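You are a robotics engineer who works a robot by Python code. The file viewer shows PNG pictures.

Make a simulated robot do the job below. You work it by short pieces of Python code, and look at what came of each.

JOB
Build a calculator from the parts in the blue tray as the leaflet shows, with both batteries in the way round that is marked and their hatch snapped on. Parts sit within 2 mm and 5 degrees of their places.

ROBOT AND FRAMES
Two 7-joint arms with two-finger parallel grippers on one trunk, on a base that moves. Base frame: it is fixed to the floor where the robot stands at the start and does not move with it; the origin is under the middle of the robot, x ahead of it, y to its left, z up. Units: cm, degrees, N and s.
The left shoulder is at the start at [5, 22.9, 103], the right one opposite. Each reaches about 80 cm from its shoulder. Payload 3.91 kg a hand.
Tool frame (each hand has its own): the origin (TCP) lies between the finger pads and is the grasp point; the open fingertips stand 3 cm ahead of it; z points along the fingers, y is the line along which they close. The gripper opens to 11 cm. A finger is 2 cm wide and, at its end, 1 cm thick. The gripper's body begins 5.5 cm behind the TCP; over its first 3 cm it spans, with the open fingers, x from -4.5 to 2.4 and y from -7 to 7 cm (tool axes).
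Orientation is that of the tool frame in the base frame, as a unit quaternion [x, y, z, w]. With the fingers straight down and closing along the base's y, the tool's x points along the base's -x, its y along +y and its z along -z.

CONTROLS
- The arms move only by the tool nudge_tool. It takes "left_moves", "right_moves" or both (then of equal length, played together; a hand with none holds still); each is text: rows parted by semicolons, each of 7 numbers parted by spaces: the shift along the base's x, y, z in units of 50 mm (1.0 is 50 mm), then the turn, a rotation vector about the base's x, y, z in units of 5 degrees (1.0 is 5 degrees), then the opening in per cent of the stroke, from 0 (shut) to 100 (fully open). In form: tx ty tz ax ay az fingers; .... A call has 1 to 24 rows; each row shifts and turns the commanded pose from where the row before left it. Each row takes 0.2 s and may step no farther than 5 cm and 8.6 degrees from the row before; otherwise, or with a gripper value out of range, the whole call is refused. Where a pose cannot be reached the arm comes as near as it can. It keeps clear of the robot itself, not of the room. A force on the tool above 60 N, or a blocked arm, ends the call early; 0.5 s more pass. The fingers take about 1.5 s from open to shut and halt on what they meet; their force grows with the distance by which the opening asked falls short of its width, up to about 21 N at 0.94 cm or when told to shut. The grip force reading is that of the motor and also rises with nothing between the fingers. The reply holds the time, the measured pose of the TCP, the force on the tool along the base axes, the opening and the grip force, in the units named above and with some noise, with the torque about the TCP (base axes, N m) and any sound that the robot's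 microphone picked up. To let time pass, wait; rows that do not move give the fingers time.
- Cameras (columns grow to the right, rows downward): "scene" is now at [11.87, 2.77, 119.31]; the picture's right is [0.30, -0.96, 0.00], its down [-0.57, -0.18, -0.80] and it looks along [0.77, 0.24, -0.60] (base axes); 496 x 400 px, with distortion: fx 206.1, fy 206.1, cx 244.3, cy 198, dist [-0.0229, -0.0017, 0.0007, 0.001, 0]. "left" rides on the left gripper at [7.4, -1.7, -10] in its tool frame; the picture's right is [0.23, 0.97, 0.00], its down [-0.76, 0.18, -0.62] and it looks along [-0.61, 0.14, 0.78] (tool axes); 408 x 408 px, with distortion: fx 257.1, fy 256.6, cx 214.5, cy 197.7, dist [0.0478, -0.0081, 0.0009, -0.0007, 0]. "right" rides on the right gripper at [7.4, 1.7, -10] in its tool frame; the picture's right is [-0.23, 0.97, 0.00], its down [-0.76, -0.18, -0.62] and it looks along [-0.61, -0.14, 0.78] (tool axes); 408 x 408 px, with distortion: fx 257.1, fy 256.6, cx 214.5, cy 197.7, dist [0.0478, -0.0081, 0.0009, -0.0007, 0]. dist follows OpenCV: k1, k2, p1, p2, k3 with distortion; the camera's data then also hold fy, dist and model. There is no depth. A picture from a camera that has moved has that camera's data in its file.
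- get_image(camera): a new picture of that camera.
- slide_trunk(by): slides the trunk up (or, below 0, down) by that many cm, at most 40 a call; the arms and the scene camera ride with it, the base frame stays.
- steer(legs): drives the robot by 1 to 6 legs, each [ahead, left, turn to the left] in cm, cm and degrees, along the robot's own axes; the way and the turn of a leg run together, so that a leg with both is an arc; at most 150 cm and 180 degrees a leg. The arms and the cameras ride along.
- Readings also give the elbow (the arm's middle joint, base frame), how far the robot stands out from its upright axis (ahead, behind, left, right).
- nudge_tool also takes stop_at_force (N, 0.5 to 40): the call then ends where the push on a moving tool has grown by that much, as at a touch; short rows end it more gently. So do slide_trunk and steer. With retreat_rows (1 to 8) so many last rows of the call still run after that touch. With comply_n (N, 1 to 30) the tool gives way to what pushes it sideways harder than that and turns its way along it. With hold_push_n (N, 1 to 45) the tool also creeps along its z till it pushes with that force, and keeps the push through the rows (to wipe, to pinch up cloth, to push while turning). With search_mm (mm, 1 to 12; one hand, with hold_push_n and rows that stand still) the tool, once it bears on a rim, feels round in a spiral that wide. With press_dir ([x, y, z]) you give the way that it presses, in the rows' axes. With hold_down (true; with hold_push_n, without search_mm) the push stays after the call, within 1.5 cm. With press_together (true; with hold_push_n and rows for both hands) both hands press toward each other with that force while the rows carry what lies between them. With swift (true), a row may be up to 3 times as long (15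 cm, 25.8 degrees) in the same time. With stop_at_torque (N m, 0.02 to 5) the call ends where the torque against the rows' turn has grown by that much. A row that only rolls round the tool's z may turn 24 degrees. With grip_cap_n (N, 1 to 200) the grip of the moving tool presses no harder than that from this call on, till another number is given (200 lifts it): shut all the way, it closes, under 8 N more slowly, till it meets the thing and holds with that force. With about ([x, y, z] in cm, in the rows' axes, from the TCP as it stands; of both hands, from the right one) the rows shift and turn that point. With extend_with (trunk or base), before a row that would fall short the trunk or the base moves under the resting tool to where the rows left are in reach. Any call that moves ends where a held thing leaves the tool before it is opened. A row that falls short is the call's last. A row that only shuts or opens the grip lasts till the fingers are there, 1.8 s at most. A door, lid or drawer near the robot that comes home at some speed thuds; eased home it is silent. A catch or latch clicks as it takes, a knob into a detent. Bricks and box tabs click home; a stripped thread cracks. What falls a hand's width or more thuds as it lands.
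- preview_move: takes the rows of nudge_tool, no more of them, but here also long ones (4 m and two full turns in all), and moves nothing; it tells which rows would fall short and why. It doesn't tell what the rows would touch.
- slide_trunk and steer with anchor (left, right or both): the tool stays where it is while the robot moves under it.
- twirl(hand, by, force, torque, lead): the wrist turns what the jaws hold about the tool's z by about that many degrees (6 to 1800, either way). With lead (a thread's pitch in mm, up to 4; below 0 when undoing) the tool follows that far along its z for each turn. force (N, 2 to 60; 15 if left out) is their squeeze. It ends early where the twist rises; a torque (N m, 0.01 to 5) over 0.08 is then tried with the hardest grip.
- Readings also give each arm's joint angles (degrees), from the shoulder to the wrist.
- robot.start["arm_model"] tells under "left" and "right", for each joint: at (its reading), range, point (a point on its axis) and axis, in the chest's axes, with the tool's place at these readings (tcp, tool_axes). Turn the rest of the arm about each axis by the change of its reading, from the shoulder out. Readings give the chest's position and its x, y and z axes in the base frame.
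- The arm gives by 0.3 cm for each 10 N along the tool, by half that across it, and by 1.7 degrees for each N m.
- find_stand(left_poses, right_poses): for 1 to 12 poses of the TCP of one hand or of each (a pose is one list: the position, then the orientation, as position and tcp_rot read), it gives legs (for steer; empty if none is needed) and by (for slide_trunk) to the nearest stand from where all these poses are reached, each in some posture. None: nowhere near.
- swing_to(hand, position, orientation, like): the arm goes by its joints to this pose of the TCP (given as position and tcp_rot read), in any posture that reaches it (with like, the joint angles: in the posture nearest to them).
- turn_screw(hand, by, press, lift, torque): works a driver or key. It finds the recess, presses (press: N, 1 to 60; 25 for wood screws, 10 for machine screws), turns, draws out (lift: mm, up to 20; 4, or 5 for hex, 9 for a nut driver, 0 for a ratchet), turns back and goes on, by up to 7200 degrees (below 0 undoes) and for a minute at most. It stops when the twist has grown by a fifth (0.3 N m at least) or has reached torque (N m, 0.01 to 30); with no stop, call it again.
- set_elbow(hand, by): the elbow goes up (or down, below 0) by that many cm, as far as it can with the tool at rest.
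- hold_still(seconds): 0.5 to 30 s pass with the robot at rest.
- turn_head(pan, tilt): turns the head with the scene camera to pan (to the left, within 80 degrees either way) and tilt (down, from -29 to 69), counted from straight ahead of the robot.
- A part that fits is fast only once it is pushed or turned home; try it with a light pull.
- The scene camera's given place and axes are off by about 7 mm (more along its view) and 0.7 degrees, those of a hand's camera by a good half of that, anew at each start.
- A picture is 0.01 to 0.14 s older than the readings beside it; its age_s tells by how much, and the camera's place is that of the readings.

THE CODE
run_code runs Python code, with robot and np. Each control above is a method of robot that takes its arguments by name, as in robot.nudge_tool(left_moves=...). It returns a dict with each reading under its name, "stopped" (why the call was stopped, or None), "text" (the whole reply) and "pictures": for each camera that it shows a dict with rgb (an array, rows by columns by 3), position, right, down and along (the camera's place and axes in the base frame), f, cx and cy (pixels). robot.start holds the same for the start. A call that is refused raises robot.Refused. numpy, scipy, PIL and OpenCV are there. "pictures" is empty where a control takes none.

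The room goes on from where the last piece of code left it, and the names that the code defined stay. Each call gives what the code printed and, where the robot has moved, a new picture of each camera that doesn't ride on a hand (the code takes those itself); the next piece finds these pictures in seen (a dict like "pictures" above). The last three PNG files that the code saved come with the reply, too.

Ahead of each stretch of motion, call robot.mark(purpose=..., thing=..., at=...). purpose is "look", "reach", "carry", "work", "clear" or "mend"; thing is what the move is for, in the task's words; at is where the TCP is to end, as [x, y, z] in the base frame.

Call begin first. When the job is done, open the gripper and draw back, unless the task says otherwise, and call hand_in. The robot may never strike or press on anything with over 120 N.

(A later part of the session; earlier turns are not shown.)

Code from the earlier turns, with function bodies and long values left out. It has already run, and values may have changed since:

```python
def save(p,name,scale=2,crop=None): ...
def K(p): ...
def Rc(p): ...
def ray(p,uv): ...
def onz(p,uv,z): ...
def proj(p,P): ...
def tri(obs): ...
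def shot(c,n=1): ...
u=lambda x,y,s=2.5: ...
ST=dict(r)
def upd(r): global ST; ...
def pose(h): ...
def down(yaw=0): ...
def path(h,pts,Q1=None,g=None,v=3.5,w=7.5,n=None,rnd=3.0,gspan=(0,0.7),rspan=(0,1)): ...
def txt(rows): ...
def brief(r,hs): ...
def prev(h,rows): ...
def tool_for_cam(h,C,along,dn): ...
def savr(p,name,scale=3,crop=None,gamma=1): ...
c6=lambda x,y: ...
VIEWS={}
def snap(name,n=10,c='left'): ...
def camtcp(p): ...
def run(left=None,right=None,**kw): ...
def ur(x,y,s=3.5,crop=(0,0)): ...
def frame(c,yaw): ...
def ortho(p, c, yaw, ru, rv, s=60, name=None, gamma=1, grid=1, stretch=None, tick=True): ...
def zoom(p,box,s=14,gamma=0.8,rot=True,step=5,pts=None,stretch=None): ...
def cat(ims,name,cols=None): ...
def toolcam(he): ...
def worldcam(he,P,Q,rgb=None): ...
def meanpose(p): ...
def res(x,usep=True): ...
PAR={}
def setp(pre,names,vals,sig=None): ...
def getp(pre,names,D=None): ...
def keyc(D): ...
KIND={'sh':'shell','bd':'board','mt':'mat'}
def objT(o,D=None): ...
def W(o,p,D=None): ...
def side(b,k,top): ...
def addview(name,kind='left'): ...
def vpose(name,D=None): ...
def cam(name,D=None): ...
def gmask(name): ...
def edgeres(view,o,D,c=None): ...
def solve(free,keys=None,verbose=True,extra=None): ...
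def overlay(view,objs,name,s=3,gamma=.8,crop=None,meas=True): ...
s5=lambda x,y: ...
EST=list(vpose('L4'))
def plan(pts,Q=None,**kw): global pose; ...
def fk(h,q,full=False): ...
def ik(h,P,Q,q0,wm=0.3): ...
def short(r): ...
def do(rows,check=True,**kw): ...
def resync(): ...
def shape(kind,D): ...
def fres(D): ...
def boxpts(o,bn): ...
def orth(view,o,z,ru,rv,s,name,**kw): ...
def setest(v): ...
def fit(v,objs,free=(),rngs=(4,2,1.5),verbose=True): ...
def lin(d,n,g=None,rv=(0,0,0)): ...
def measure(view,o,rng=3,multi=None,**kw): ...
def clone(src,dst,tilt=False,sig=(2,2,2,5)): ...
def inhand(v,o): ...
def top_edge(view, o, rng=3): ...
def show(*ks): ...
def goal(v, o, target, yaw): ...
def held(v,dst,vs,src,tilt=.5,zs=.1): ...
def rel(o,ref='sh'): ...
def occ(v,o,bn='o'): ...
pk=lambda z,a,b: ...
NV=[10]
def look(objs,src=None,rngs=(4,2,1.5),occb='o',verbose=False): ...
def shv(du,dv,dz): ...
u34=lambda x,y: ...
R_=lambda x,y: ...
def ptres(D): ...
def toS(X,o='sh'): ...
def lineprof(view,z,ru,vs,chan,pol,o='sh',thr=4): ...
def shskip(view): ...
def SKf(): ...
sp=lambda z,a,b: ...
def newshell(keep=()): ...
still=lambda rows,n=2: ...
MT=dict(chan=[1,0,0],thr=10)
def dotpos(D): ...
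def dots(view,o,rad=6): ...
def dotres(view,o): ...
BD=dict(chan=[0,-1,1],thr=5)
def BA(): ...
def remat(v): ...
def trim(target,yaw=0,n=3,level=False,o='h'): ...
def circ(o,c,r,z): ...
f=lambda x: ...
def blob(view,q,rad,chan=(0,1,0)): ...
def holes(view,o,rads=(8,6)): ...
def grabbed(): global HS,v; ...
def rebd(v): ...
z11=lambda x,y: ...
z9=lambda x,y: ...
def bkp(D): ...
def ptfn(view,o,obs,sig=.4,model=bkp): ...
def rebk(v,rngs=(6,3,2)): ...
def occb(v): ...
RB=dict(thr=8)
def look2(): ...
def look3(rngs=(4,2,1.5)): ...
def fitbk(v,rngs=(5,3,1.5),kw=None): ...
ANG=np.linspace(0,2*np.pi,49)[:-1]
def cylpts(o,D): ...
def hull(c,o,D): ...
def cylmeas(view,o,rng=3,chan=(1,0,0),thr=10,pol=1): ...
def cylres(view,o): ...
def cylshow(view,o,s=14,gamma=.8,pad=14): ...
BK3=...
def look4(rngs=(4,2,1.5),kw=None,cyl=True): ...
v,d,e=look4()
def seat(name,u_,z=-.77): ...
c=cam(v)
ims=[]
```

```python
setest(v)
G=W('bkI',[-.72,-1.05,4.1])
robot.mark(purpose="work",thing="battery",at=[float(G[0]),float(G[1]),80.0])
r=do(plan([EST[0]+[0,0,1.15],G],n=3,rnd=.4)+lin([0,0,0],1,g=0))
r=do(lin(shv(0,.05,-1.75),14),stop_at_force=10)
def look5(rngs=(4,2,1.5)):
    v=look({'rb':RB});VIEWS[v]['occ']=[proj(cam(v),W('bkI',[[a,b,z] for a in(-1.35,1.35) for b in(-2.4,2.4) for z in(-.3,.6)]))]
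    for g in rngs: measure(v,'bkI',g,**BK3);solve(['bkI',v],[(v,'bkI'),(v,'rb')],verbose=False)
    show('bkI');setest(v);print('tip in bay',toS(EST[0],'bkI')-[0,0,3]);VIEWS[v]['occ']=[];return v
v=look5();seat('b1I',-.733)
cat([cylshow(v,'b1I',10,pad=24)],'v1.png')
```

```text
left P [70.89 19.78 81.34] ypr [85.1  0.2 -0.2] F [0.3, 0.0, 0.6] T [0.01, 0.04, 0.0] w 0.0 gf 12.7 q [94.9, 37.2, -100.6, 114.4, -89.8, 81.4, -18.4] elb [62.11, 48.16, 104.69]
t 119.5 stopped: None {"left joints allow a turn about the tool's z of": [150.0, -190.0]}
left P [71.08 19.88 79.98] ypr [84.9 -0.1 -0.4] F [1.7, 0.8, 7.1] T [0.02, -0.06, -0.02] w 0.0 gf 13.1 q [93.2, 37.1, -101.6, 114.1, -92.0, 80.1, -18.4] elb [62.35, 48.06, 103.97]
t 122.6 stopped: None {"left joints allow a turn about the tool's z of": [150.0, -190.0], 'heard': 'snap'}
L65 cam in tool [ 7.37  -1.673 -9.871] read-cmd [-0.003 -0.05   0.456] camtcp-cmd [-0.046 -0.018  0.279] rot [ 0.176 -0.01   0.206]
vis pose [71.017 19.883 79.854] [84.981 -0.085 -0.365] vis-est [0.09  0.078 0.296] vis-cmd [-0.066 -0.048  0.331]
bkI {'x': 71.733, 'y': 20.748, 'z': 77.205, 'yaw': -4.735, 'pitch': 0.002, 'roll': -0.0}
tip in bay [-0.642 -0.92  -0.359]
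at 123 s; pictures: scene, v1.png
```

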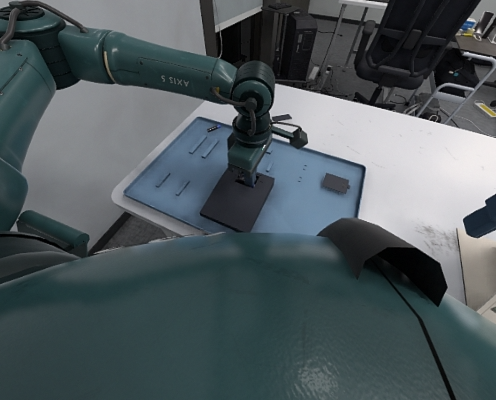

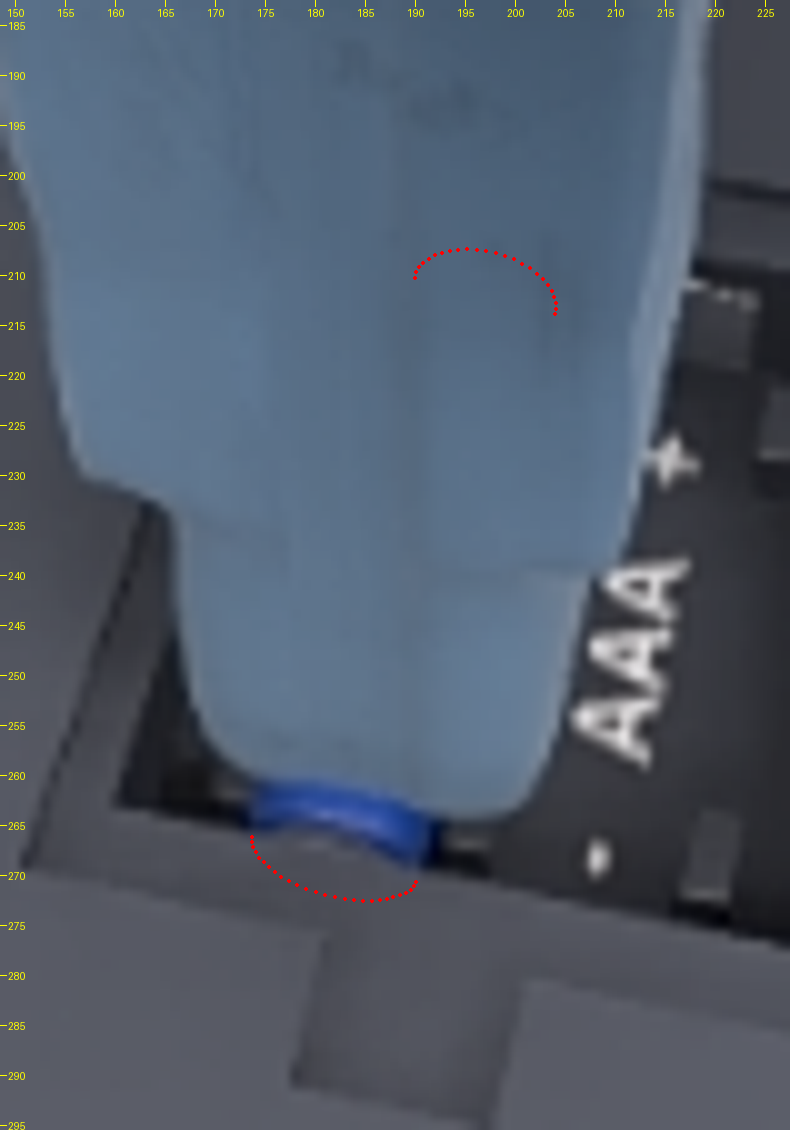

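```python
setp('b2','x y z yaw',[88.65,37.7,74.96,50.6],[1,1,.03,5])
for vv in('L24','L26'): VIEWS[vv]['occ']=[]
fit('L26',{'bd':BD,'mtH':MT},verbose=False)
for g in(5,3,2):
    for vv in('L3','L24'): cylmeas(vv,'b2',g)
    solve(['b2'],[],extra=[cylres(vv,'b2') for vv in('L3','L24')],verbose=g<3)
setest(v);EST[0]=EST[0]-[0,0,.3]
G=W('b2',[0,0,0]);G[2]=80.2
robot.mark(purpose="reach",thing="battery",at=[float(G[0]),float(G[1]),77.8])
r=do(still(plan([EST[0]+[0,0,3.0],[G[0],G[1],82.3],G],down(90+PAR['b2.yaw']),g=24,v=2.6,rnd=1.3,gspan=(.2,.5),rspan=(.12,.9)),2))
v=look(None)
overlay(v,[],'v1.png',3.4,crop=(0,140,408,408));cat([cylshow(v,'b2',8,pad=20)],'v2.png')
```

```text
vis pose [80.73  36.399 78.394] [85.372 -0.222  0.016] vis-est [ 9.713 16.515 -1.452] vis-cmd [ 9.648 16.469 -1.13 ]
b2 x=88.828(0.020) y=37.806(0.018) z=74.952(0.029) yaw=51.958(0.619)
{}
left P [89.08 37.56 80.05] ypr [141.7  -0.2   0.3] F [0.0, 0.5, 0.0] T [-0.01, -0.03, -0.01] w 2.63 gf 0.1 q [90.9, 38.9, -99.7, 65.6, -85.3, 82.2, -12.2] elb [61.59, 48.73, 103.37]
t 125.7 stopped: None {'left_mean force': [0.21, 0.05, -0.1], 'right_mean force': [-0.23, 0.1, -0.42], "left joints allow a turn about the tool's z of": [160.0, -180.0]}
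L66 cam in tool [  7.202  -1.737 -10.152] read-cmd [ 0.187 -0.293 -0.127] camtcp-cmd [ 0.063 -0.137 -0.029] rot [ 0.044  0.473 -0.035]
at 126 s; pictures: scene, v1.png, v2.png
```

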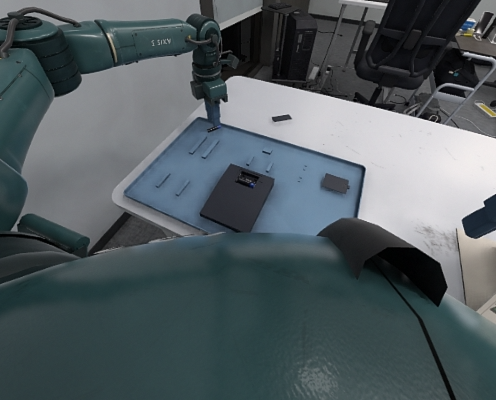

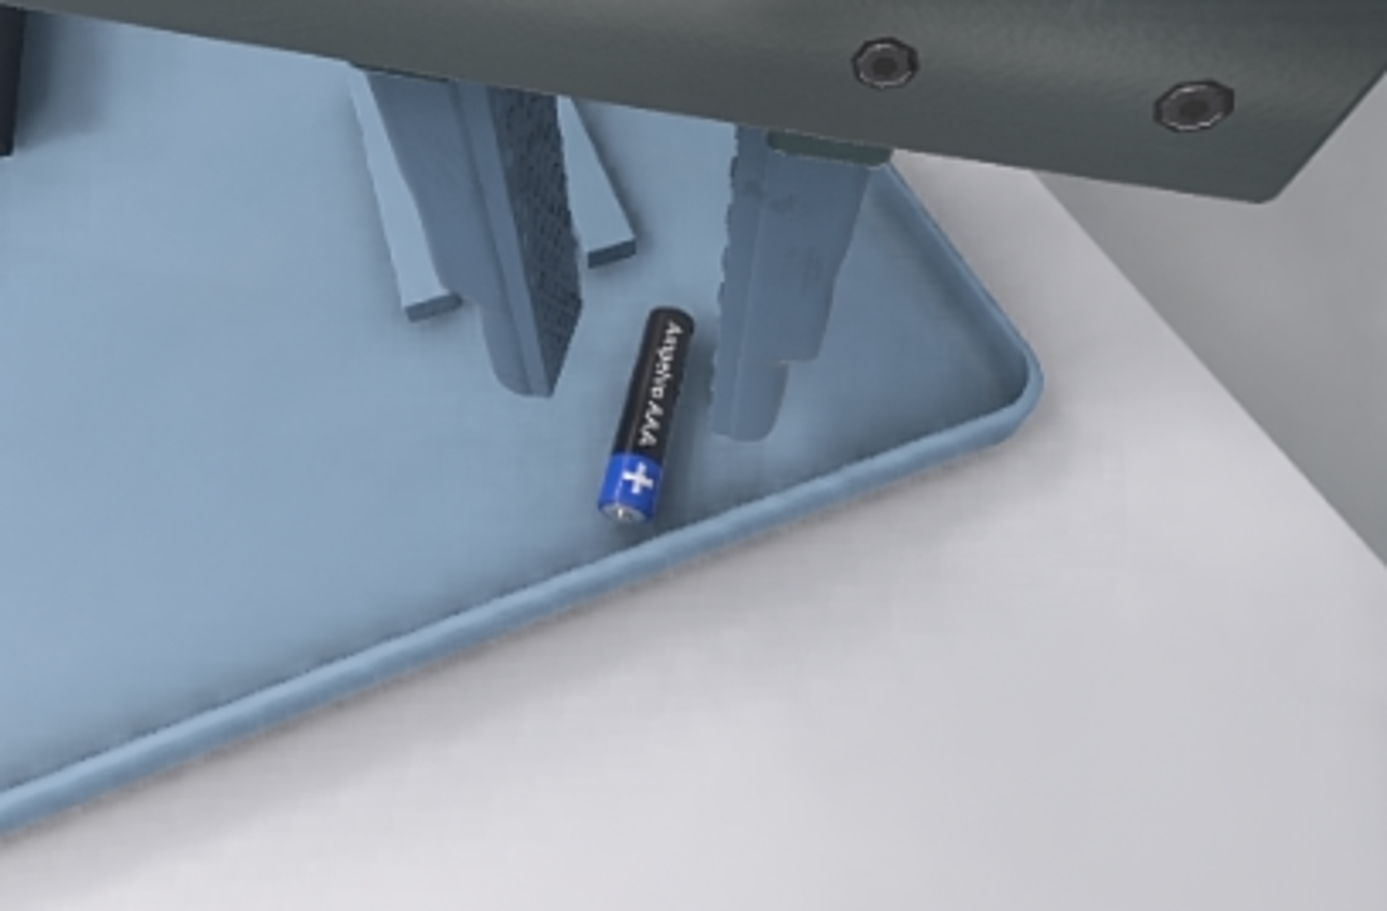

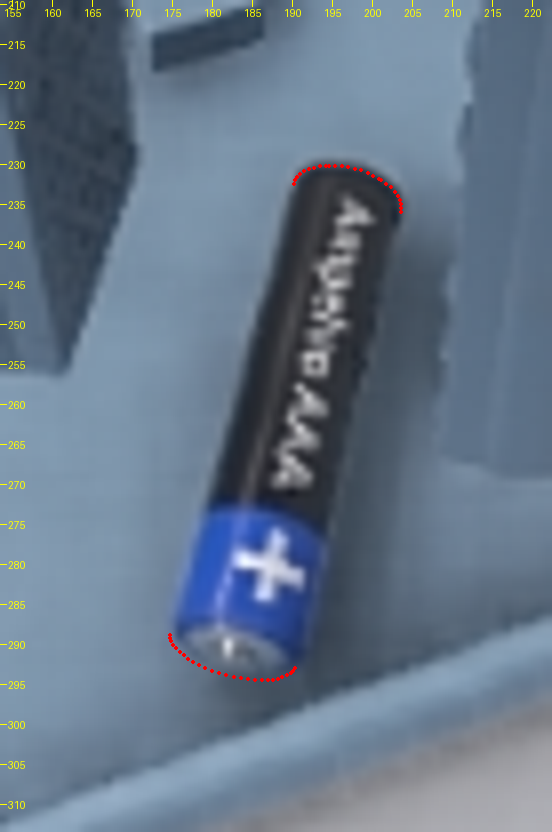

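```python
cylmeas(v,'b2',2);solve(['b2',v],[],extra=[cylres(vv,'b2') for vv in('L3','L24',v)]);setest(v);vb=[v]
G=W('b2',[0,0,0]);G[2]=77.80
r=do(still(plan([G+[0,0,.9],G],down(90+PAR['b2.yaw']),g=19,v=.7),2),stop_at_force=4)
v=look(None)
for g in(4,2): cylmeas(v,'b2',g);solve([v],[],extra=[cylres(v,'b2')],verbose=False)
setest(v);t,R=inhand(v,'b2');print(EST[0],t,(down(90)*R).as_euler('ZYX',degrees=True))
cat([cylshow(v,'b2',8,pad=24)],'v2.png')
```

```text
b2 x=88.825(0.017) y=37.806(0.015) z=74.951(0.027) yaw=52.078(0.233)
L66 x=0.029(0.035) y=-0.025(0.021) z=0.009(0.051) a=-0.009(0.118) b=-0.012(0.119) c=-0.004(0.118)
{}
left P [88.76 37.93 77.88] ypr [142.2   0.   -0.3] F [-0.3, 0.6, -1.2] T [-0.01, -0.01, -0.02] w 2.02 gf 0.0 q [88.8, 39.7, -100.3, 66.6, -86.6, 79.3, -11.3] elb [61.59, 49.36, 102.07]
t 127.4 stopped: None {'left_mean force': [-0.17, -0.38, -0.03], 'right_mean force': [-0.05, 0.06, 0.21], "left joints allow a turn about the tool's z of": [160.0, -180.0]}
L67 cam in tool [ 7.317 -1.731 -9.978] read-cmd [ 0.089 -0.116  0.01 ] camtcp-cmd [ 0.043 -0.076 -0.074] rot [0.091 0.252 0.211]
[88.712 37.928 77.868] [0.16  0.039 2.918] [-0.205  0.231  0.095]
at 127 s; pictures: scene, v2.png
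```

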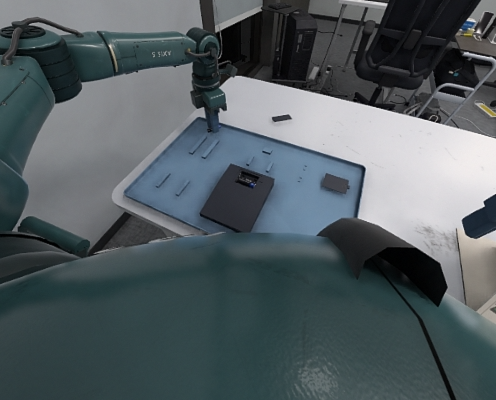

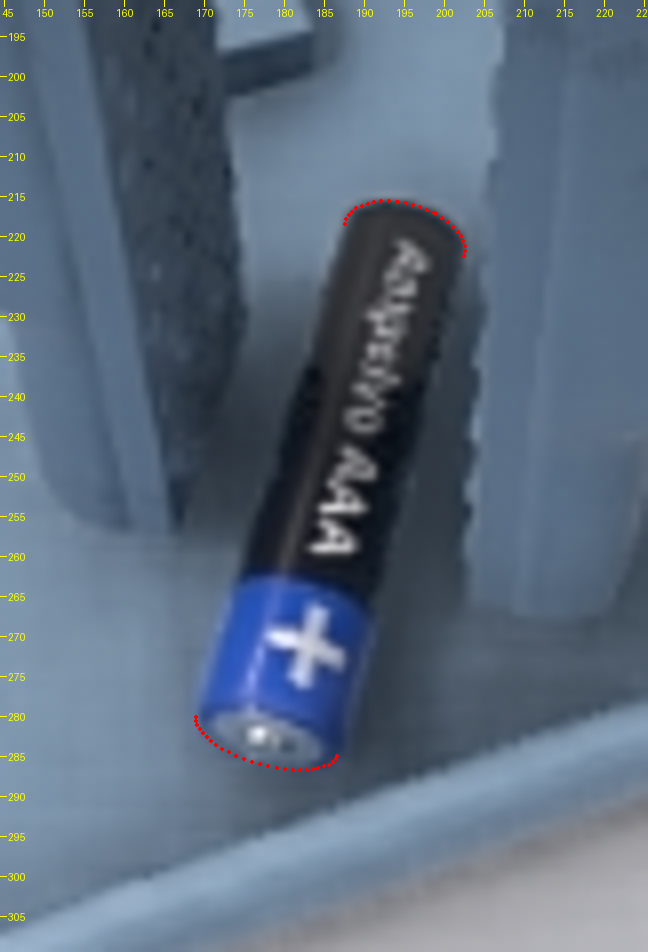

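```python
r=do(lin(EST[1].apply([.11,.02,.05]),1)+lin([0,0,0],1,g=0),grip_cap_n=9)
assert .88<ST['left_grip_width']<1.05
e0=EST[0].copy();v=look(None)
PAR[v+'.z']=e0[2]-VIEWS[v]['base'][0][2]
setp('bH','x y z yaw',getp('b2','x y z yaw'),[1,1,.03,.3]);KIND['bH']='solar'
for g in(3,2): cylmeas(v,'bH',g);solve(['bH'],[],extra=[cylres(v,'bH')],verbose=g<3)
setest(v);t,R=inhand(v,'bH');print(EST[0],t,(down(90)*R).as_euler('ZYX',degrees=True));HS=(v,'bH')
im1=cylshow(v,'h' if False else 'bH',7,pad=12)
G,Q=goal(*HS,W('bkI',[.70,0,1.0]),PAR['bkI.yaw']+180);print(G)
robot.mark(purpose="carry",thing="battery",at=[float(G[0]),float(G[1]),80.1])
r=do(still(plan([EST[0]+[0,0,4.6],[G[0],G[1],82.6],G],Q,v=2.2,w=8.4,rnd=1.2,rspan=(.08,.94)),2))
BK4=dict(multi=[dict(only=['top','low'],skip=[('top',2),('top',1),('low',0),('low',1),('low',3)],chan=[0,0,1],thr=8),dict(only=['bay'],thr=4)])
v=look(None);overlay(v,['bkI','rb'],'v1.png',3.4,crop=(0,140,408,408));im1.save('v2.png')
```

```text
left P [88.77 37.88 77.83] ypr [142.2  -0.   -0.4] F [-0.2, -0.2, -0.7] T [0.0, 0.02, 0.0] w 0.98 gf 10.7 q [90.7, 39.5, -103.1, 66.7, -84.6, 78.4, -11.3] elb [61.22, 49.39, 102.64]
t 128.5 stopped: None {"left joints allow a turn about the tool's z of": [160.0, -180.0]}
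L68 cam in tool [  7.371  -1.721 -10.   ] read-cmd [ 0.024 -0.083  0.01 ] camtcp-cmd [-0.003 -0.093 -0.043] rot [0.132 0.322 0.187]
bH x=88.871(0.019) y=37.813(0.014) z=74.944(0.030) yaw=52.096(0.296)
{}
[88.757 37.875 77.818] [ 0.127 -0.007  2.875] [-0.165  0.286  0.025]
[72.442 20.561 81.08 ]
left P [72.49 20.46 81.15] ypr [-94.8   0.3  -0.2] F [0.4, -0.5, -0.6] T [-0.01, 0.0, 0.01] w 0.97 gf 10.9 q [98.3, 36.4, -105.4, 111.1, -87.3, 78.3, 158.6] elb [61.8, 47.83, 106.25]
t 132.8 stopped: None {'left_mean force': [0.35, -0.01, -0.51], 'right_mean force': [0.12, 0.21, 0.07], "left joints allow a turn about the tool's z of": [330.0, -10.0]}
L69 cam in tool [ 7.186 -1.761 -9.995] read-cmd [ 0.059 -0.189  0.069] camtcp-cmd [ 0.016 -0.402  0.021] rot [-0.139 -0.157  0.131]
at 133 s; pictures: scene, v1.png, v2.png
```

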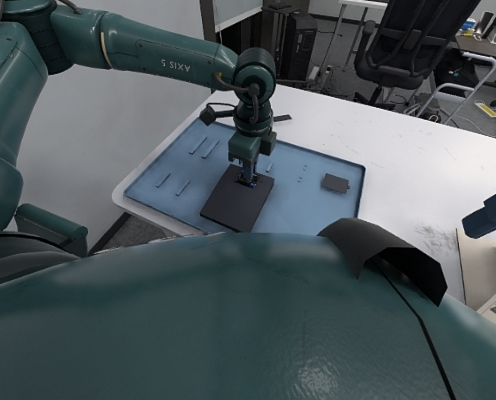

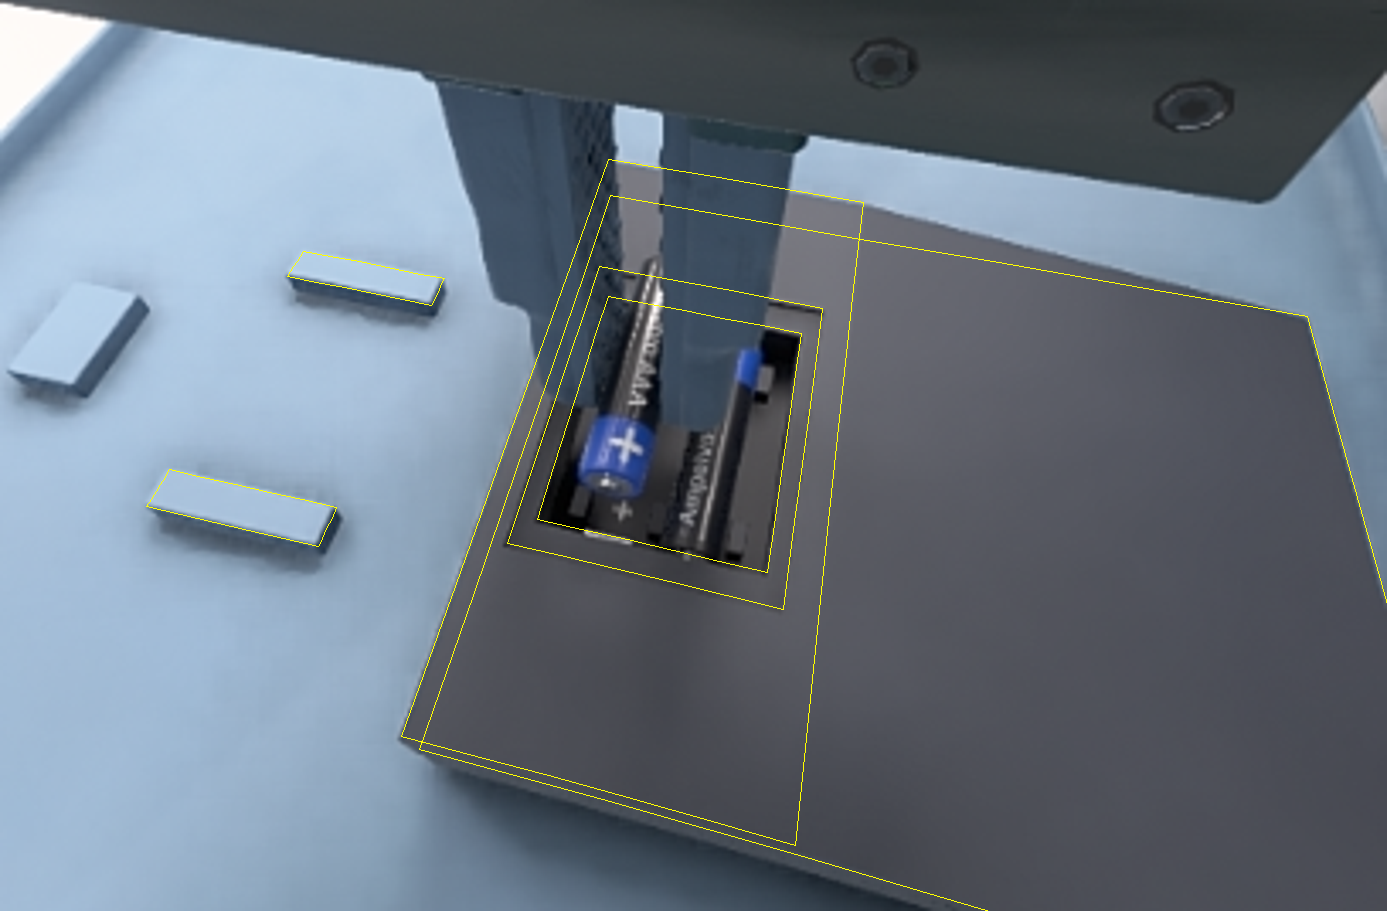

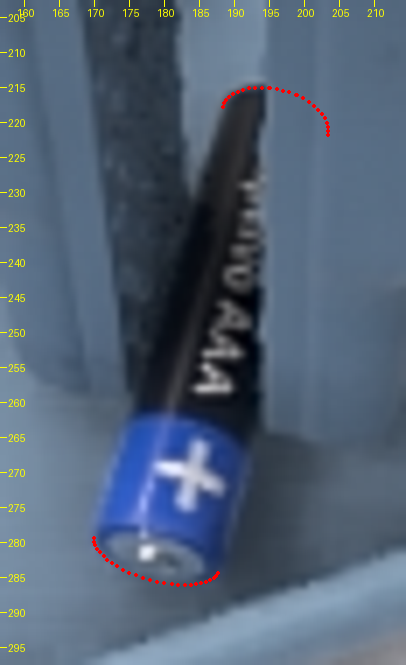

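```python
NV[0]-=1;v,d,e=look4(kw=BK4)
r=do(still(lin(shv(.73-d[0],-.03-d[1],-.2)*[.8,.8,1],1)+lin([0,0,.42-d[2]+.2],2),2),stop_at_force=3)
v,d,e=look4(kw=BK4)
cat([overlay(v,['bkI','rb'],None,2.4,crop=(0,140,408,408)),cylshow(v,'h',7,pad=12)],'v1.png')
```

```text
L69 cam in tool [ 7.186 -1.761 -9.995] read-cmd [ 0.059 -0.189  0.069] camtcp-cmd [ 0.016 -0.402  0.021] rot [-0.139 -0.157  0.131]
vis pose [72.426 20.365 81.085] [-94.651   0.304  -0.172] vis-est [-0.043  0.011 -0.041] vis-cmd [-0.005 -0.284  0.003]
bkI {'x': 71.698, 'y': 20.83, 'z': 77.193, 'yaw': -4.804, 'pitch': -0.008, 'roll': 0.005}
in bay [ 0.747 -0.257  1.032] [179.986   0.052  -0.255] tip z 0.9064135817108818
left P [72.36 20.56 80.57] ypr [-94.8   0.3  -0.2] F [0.3, 0.4, 0.6] T [0.01, 0.0, -0.03] w 0.97 gf 10.3 q [97.7, 36.6, -105.8, 111.1, -88.1, 77.8, 158.5] elb [62.34, 47.88, 106.26]
t 134.0 stopped: None {'left_mean force': [0.32, 0.41, 0.22], 'right_mean force': [0.64, -0.23, -0.03], "left joints allow a turn about the tool's z of": [330.0, -10.0]}
L70 cam in tool [  7.391  -1.708 -10.054] read-cmd [-0.072 -0.271  0.101] camtcp-cmd [-0.048 -0.297  0.121] rot [-0.211 -0.129  0.147]
vis pose [72.406 20.533 80.569] [-94.673   0.276  -0.149] vis-est [-0.024 -0.018  0.082] vis-cmd [-0.027 -0.298  0.099]
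bkI {'x': 71.693, 'y': 20.824, 'z': 77.198, 'yaw': -4.752, 'pitch': -0.008, 'roll': 0.004}
in bay [ 0.721 -0.089  0.502] [179.91    0.085  -0.232] tip z 0.37687975373462734
at 134 s; pictures: scene, v1.png
```

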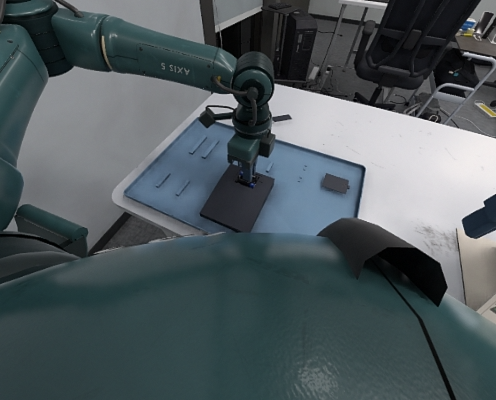

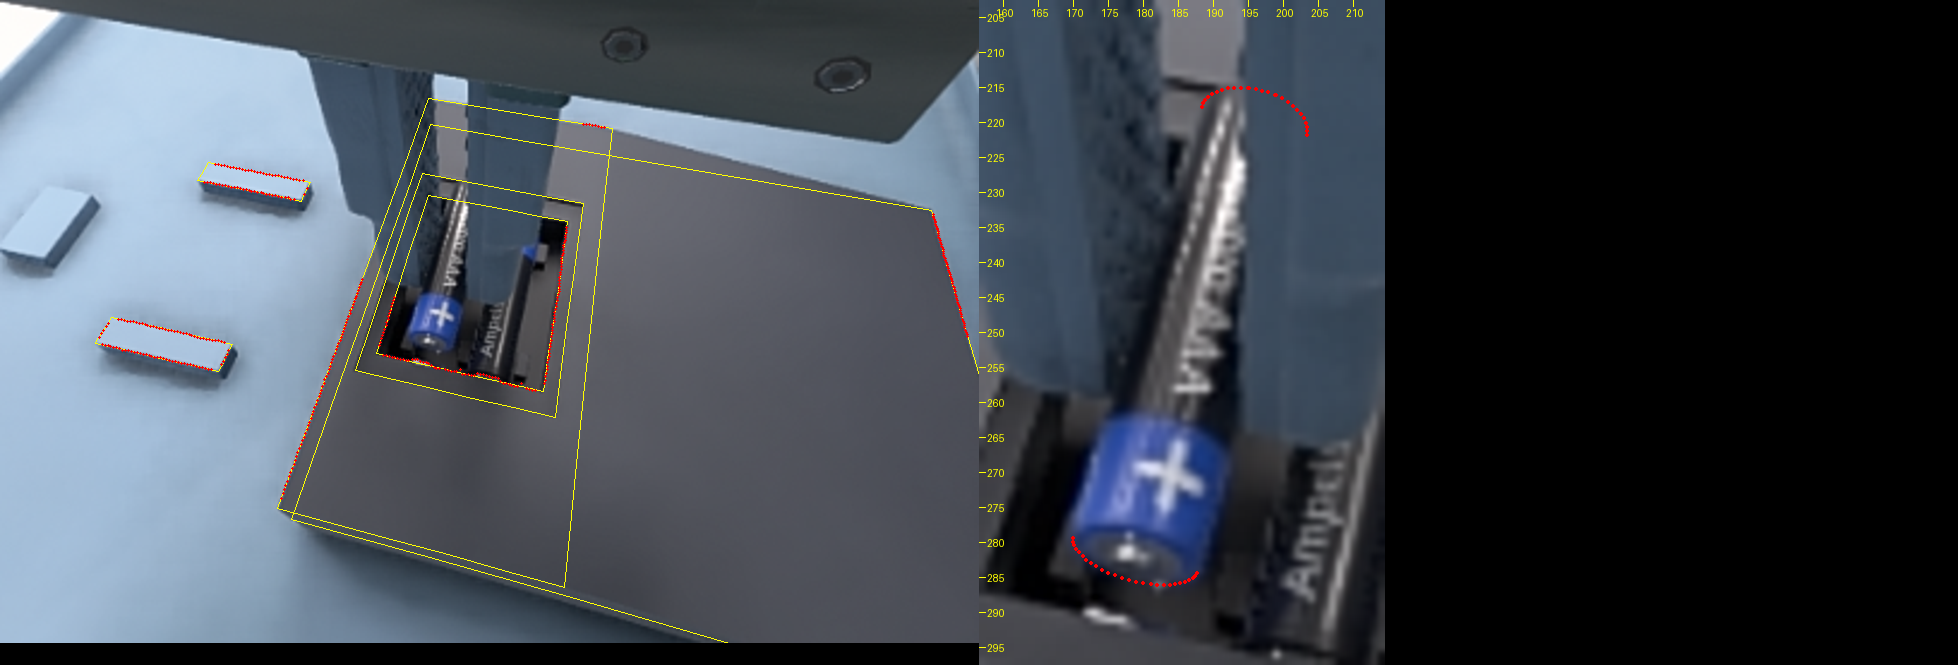

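```python
r=do(still(lin(shv(-.01,.05,-.15),1)+lin([0,0,-.33],3),1),stop_at_force=2.5)
v,d,e=look4(kw=BK4)
cat([cylshow(v,'h',8,pad=20)],'v1.png')
```

```text
left P [72.39 20.73 80.08] ypr [-94.8   0.3  -0.2] F [-0.4, -1.0, -0.3] T [-0.02, 0.02, 0.03] w 0.97 gf 10.4 q [97.2, 36.7, -106.1, 111.2, -88.7, 77.3, 158.6] elb [62.13, 48.06, 105.86]
t 135.2 stopped: None {"left joints allow a turn about the tool's z of": [330.0, -10.0]}
L71 cam in tool [  7.326  -1.773 -10.084] read-cmd [-0.037 -0.152  0.091] camtcp-cmd [-0.107 -0.228  0.132] rot [-0.142 -0.104 -0.015]
vis pose [72.355 20.634 80.098] [-94.757   0.293  -0.17 ] vis-est [-0.049  0.049  0.002] vis-cmd [-0.071 -0.248  0.108]
bkI {'x': 71.699, 'y': 20.841, 'z': 77.2, 'yaw': -4.809, 'pitch': -0.011, 'roll': 0.004}
in bay [ 0.658 -0.009  0.03 ] [179.883   0.05   -0.245] tip z -0.09590031758051465
at 135 s; pictures: scene, v1.png
```

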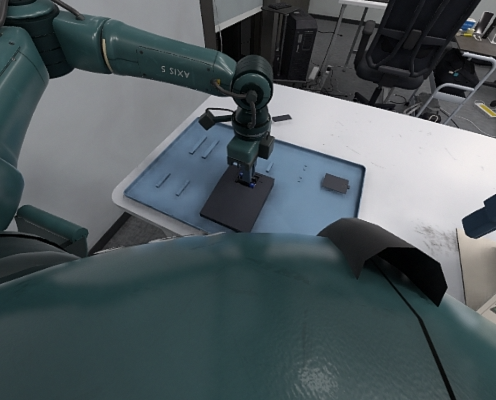

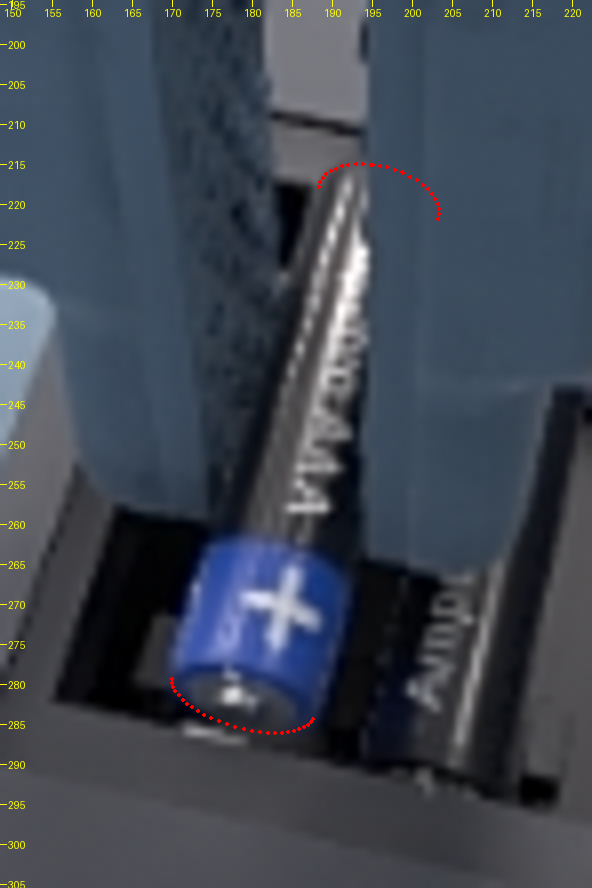

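```python
robot.mark(purpose="clear",thing="battery",at=[float(x) for x in EST[0]])
r=do(lin([0,0,0],2,g=12.5))
v,d,e=look4(kw=BK4);seat('b2I',.733)
cat([cylshow(v,'b2I',10,pad=24)],'v1.png')
```

```text
left P [72.38 20.72 80.07] ypr [-94.8   0.3  -0.2] F [-0.2, 0.3, -0.2] T [0.02, 0.02, 0.0] w 1.4 gf 0.1 q [97.2, 36.7, -106.1, 111.2, -88.7, 77.3, 158.6] elb [62.13, 48.06, 105.86]
t 135.8 stopped: None {'left_mean force': [-0.24, 0.15, 0.16], 'right_mean force': [-0.06, -0.38, -0.1], "left joints allow a turn about the tool's z of": [330.0, -10.0]}
L72 cam in tool [  7.337  -1.764 -10.084] read-cmd [-0.047 -0.162  0.081] camtcp-cmd [-0.109 -0.229  0.122] rot [-0.145 -0.099 -0.02 ]
vis pose [72.347 20.629 80.073] [-94.731   0.274  -0.182] vis-est [-0.013 -0.006 -0.031] vis-cmd [-0.079 -0.252  0.084]
bkI {'x': 71.733, 'y': 20.833, 'z': 77.201, 'yaw': -4.797, 'pitch': -0.012, 'roll': 0.005}
in bay [ 0.618 -0.012  0.002] [179.899   0.033  -0.217] tip z -0.12340457108474423
at 136 s; pictures: scene, v1.png
```

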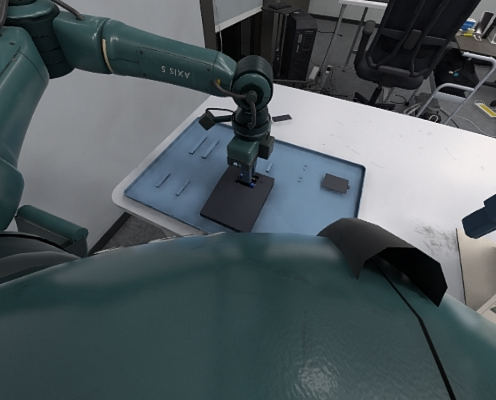

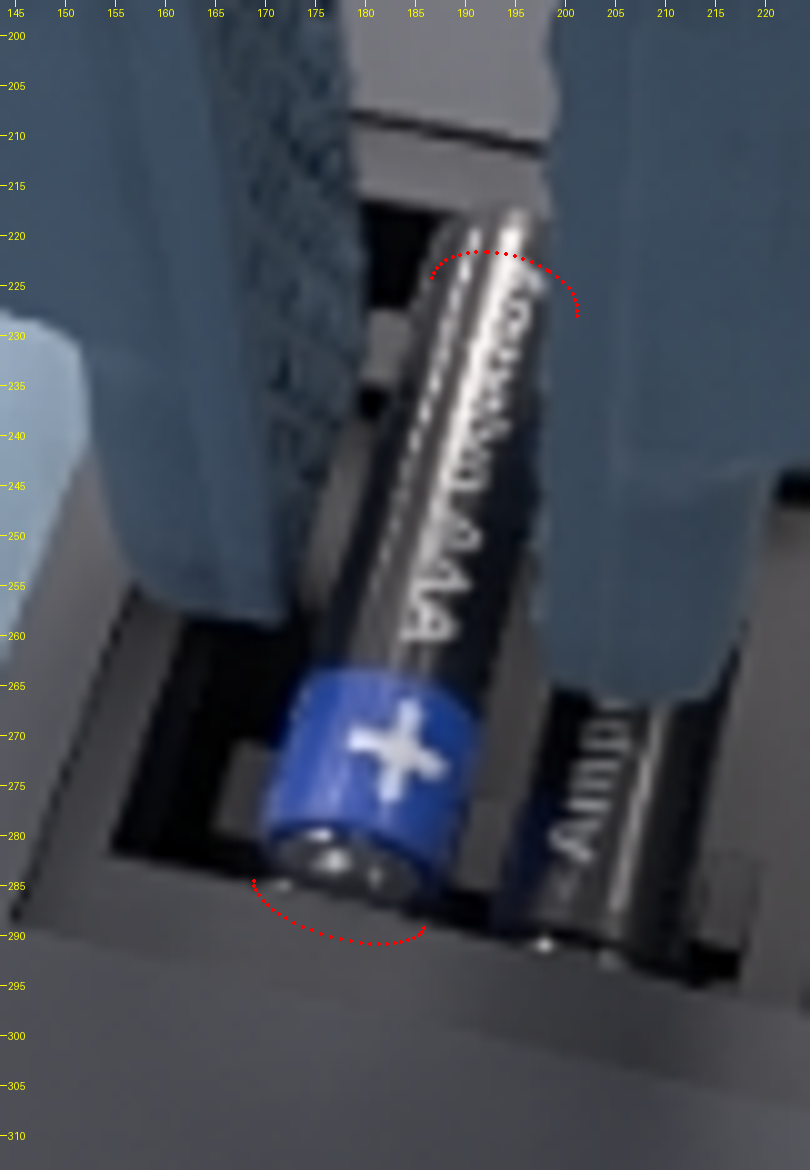

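```python
G=W('bkI',[.73,0,3.6])
robot.mark(purpose="work",thing="battery",at=[float(G[0]),float(G[1]),79.9])
r=do(lin([0,0,G[2]-EST[0][2]],2)+lin((G-EST[0])*[1,1,0],1)+lin([0,0,0],1,g=0))
r=do(lin([0,0,-1.35],11),stop_at_force=12)
BK3=BK4
v=look5();seat('b2I',.733)
cat([cylshow(v,'b2I',8,pad=24)],'v1.png')
```

```text
left P [72.44 20.9  80.7 ] ypr [-94.8   0.3  -0.2] F [-0.2, -0.4, 0.1] T [0.01, 0.01, -0.03] w 0.0 gf 15.2 q [97.9, 37.1, -105.6, 111.2, -87.9, 78.1, 158.1] elb [61.9, 47.97, 106.14]
t 137.5 stopped: None {"left joints allow a turn about the tool's z of": [330.0, -10.0]}
left P [72.45 20.77 79.73] ypr [-94.8   0.2  -0.1] F [-1.7, 1.9, 10.0] T [0.02, 0.01, -0.09] w 0.0 gf 15.8 q [96.7, 36.9, -106.0, 110.9, -89.2, 77.1, 158.2] elb [62.06, 47.98, 105.7]
t 140.0 stopped: None {"left joints allow a turn about the tool's z of": [330.0, -10.0], 'heard': 'snap'}
L73 cam in tool [  7.363  -1.642 -10.167] read-cmd [-0.081 -0.254  0.367] camtcp-cmd [-0.008 -0.308  0.494] rot [-0.241 -0.235 -0.008]
vis pose [72.517 20.784 79.823] [-94.713   0.219  -0.034] vis-est [0.058 0.012 0.372] vis-cmd [-0.014 -0.24   0.46 ]
bkI {'x': 71.785, 'y': 20.846, 'z': 77.2, 'yaw': -4.713, 'pitch': -0.005, 'roll': 0.001}
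tip in bay [ 0.737 -0.001 -0.375]
at 140 s; pictures: scene, v1.png
```

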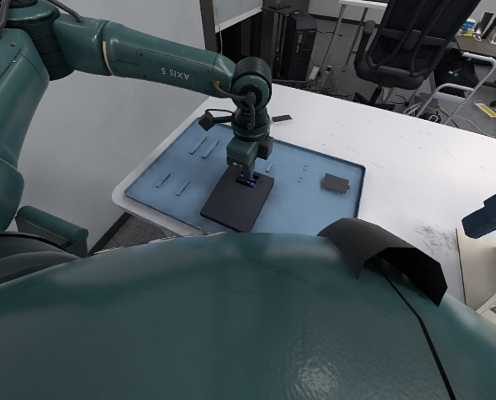

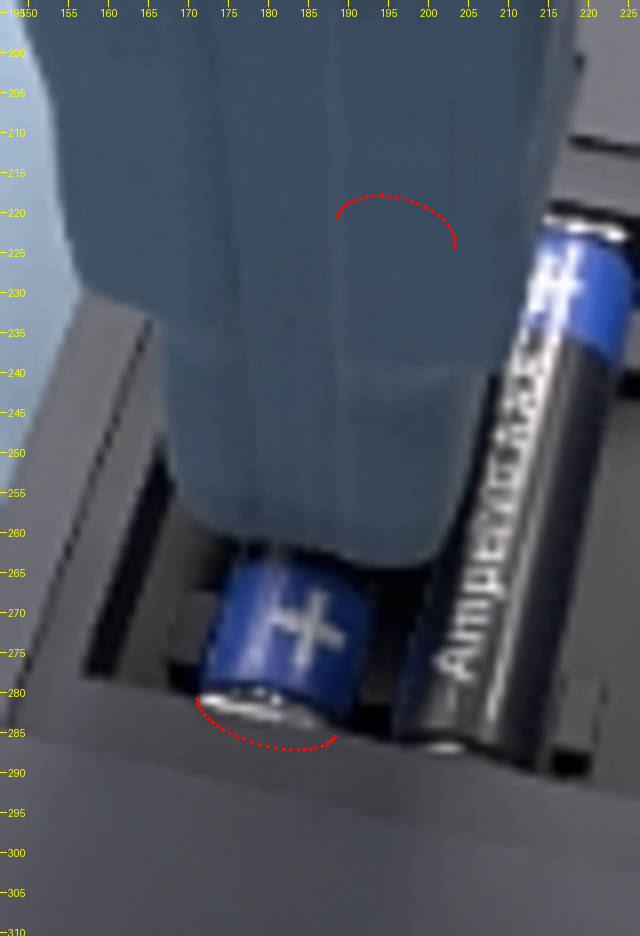

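```python
import inspect
EST[0]=EST[0]-[0,0,.35]
hc=W('ha',[[0,0,0]])[0]; print(hc)
robot.mark(purpose='clear',thing='battery',at=[72.5,20.3,84])
rows=lin([0,0,1.6],2,g=0)+lin([0,-.5,3.0],4,g=57)
r=do(rows,grip_cap_n=200)
v=look({'rb':RB});print(v,EST[0],ST['left_grip_width'])
savr(VIEWS[v],'v1.png',3.4,(0,140,408,408),0.8)
```

```text
[79.597  0.391 75.283]
left P [72.53 20.35 84.13] ypr [-94.8   0.4  -0.1] F [0.1, -0.1, 0.7] T [0.0, -0.01, -0.01] w 6.29 gf 0.0 q [100.7, 36.9, -102.6, 111.4, -84.3, 81.6, 158.2] elb [61.8, 47.75, 107.48]
t 141.6 stopped: None {"left joints allow a turn about the tool's z of": [330.0, -10.0]}
L74 cam in tool [  7.365  -1.962 -10.215] read-cmd [-0.001 -0.174  0.167] camtcp-cmd [-0.236 -0.212  0.354] rot [-0.146 -0.351 -0.076]
vis pose [72.458 20.369 84.175] [-94.756   0.374  -0.028] vis-est [-0.061  0.085  0.1  ] vis-cmd [-0.072 -0.154  0.212]
L74 [72.458 20.369 84.175] 6.29
at 142 s; pictures: scene, v1.png
```

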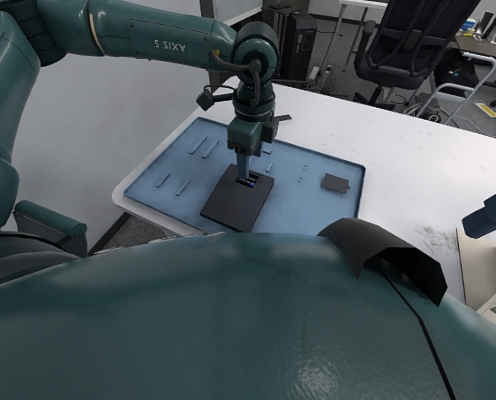

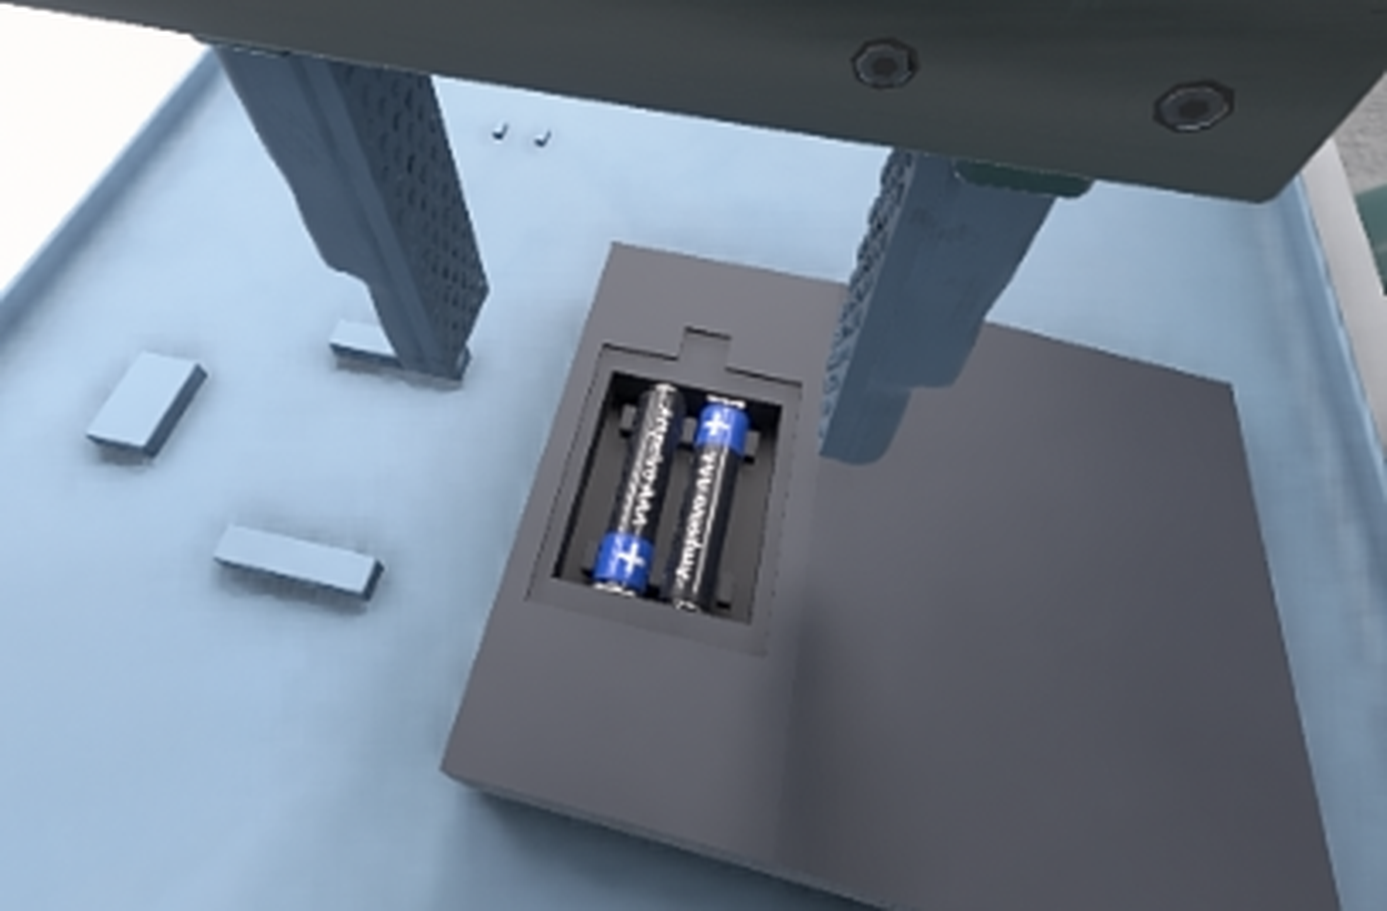

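```python
VIEWS[v]['occ']=[]
for g in (4,2,1.5): measure(v,'bkI',g,**BK4);solve(['bkI',v],[(v,'bkI'),(v,'rb')],verbose=False)
show('bkI');setest(v);print(EST[0])
overlay(v,['bkI','rb'],'v1.png',3.4,crop=(0,140,408,408))
for b in('b1I','b2I'):
    if b+'.x' in PAR: print(b,rel(b,'bkI'))
```

```text
bkI {'x': 71.772, 'y': 20.824, 'z': 77.208, 'yaw': -4.814, 'pitch': -0.003, 'roll': -0.001}
[72.468 20.363 84.151]
b1I (array([-0.765, -0.08 , -0.773]), array([0.079, 0.003, 0.001]))
b2I (array([ 0.745,  0.024, -0.777]), array([0.101, 0.003, 0.001]))
at 142 s; pictures: v1.png
```

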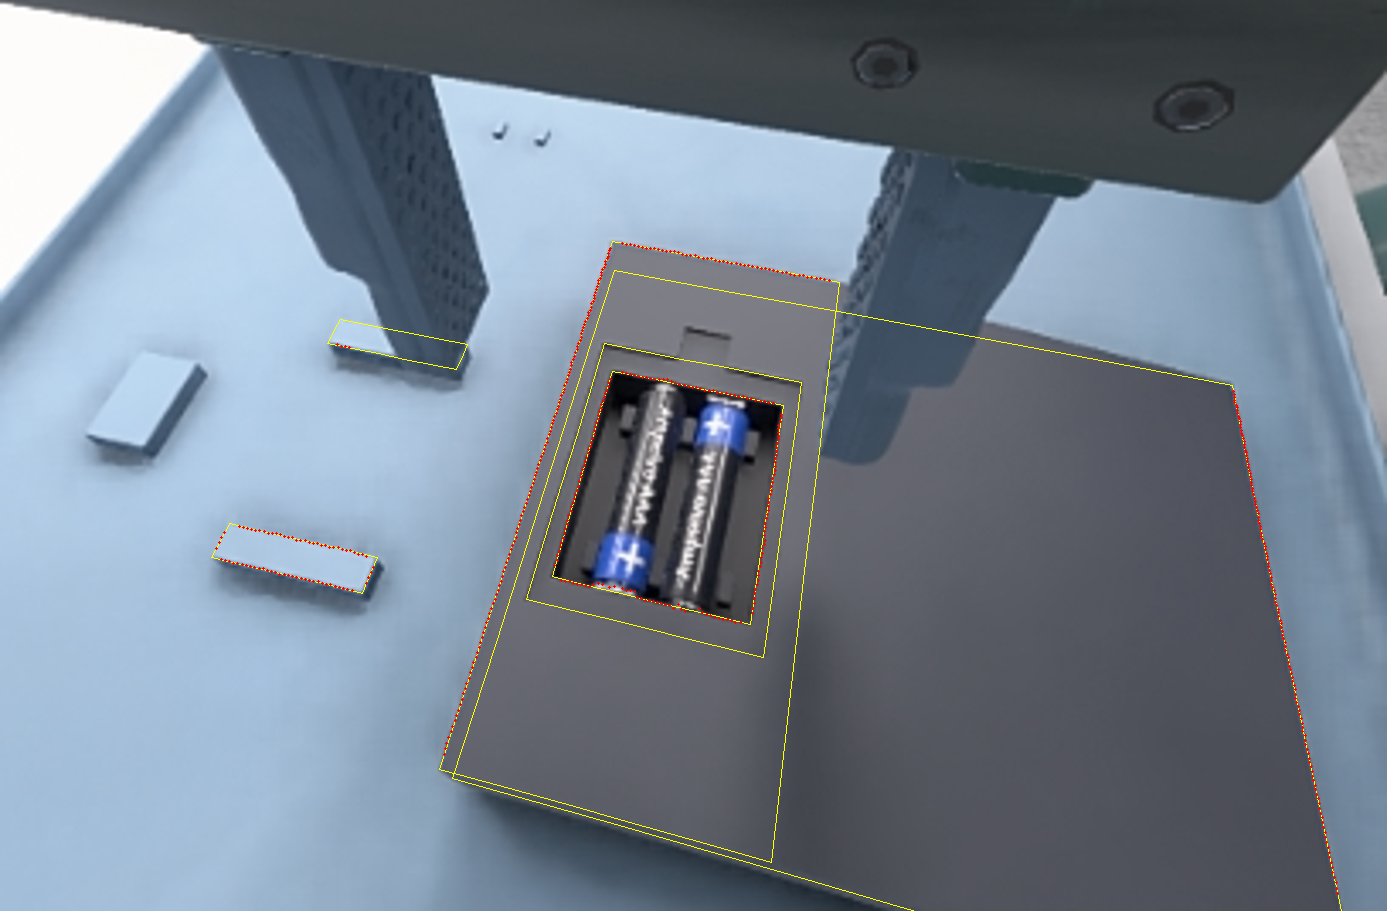

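```python
seat('b1I',-.755);seat('b2I',.755)
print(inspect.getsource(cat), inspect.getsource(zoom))
a=cylshow(v,'b1I',10);b=cylshow(v,'b2I',10)
cat([b,a],'v2.png')
```

```text
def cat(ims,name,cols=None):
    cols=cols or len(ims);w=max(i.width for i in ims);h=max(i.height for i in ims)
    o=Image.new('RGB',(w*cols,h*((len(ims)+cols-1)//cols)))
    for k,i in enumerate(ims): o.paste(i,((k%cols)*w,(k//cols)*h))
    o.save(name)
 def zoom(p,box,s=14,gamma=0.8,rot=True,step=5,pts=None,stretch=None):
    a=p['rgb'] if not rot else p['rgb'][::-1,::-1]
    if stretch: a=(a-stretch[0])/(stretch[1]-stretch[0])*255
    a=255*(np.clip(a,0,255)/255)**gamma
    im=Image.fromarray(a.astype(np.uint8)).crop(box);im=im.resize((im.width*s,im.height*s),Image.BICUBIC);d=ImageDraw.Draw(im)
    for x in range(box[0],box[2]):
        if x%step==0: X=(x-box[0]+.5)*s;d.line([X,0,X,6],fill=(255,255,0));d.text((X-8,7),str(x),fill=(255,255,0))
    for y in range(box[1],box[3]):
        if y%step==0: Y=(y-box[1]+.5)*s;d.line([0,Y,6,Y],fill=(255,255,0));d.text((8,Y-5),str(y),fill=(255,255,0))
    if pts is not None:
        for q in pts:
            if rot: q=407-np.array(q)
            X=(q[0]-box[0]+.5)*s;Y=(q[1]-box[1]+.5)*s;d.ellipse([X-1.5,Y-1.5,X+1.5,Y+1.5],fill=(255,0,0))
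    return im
at 142 s; pictures: v2.png
```

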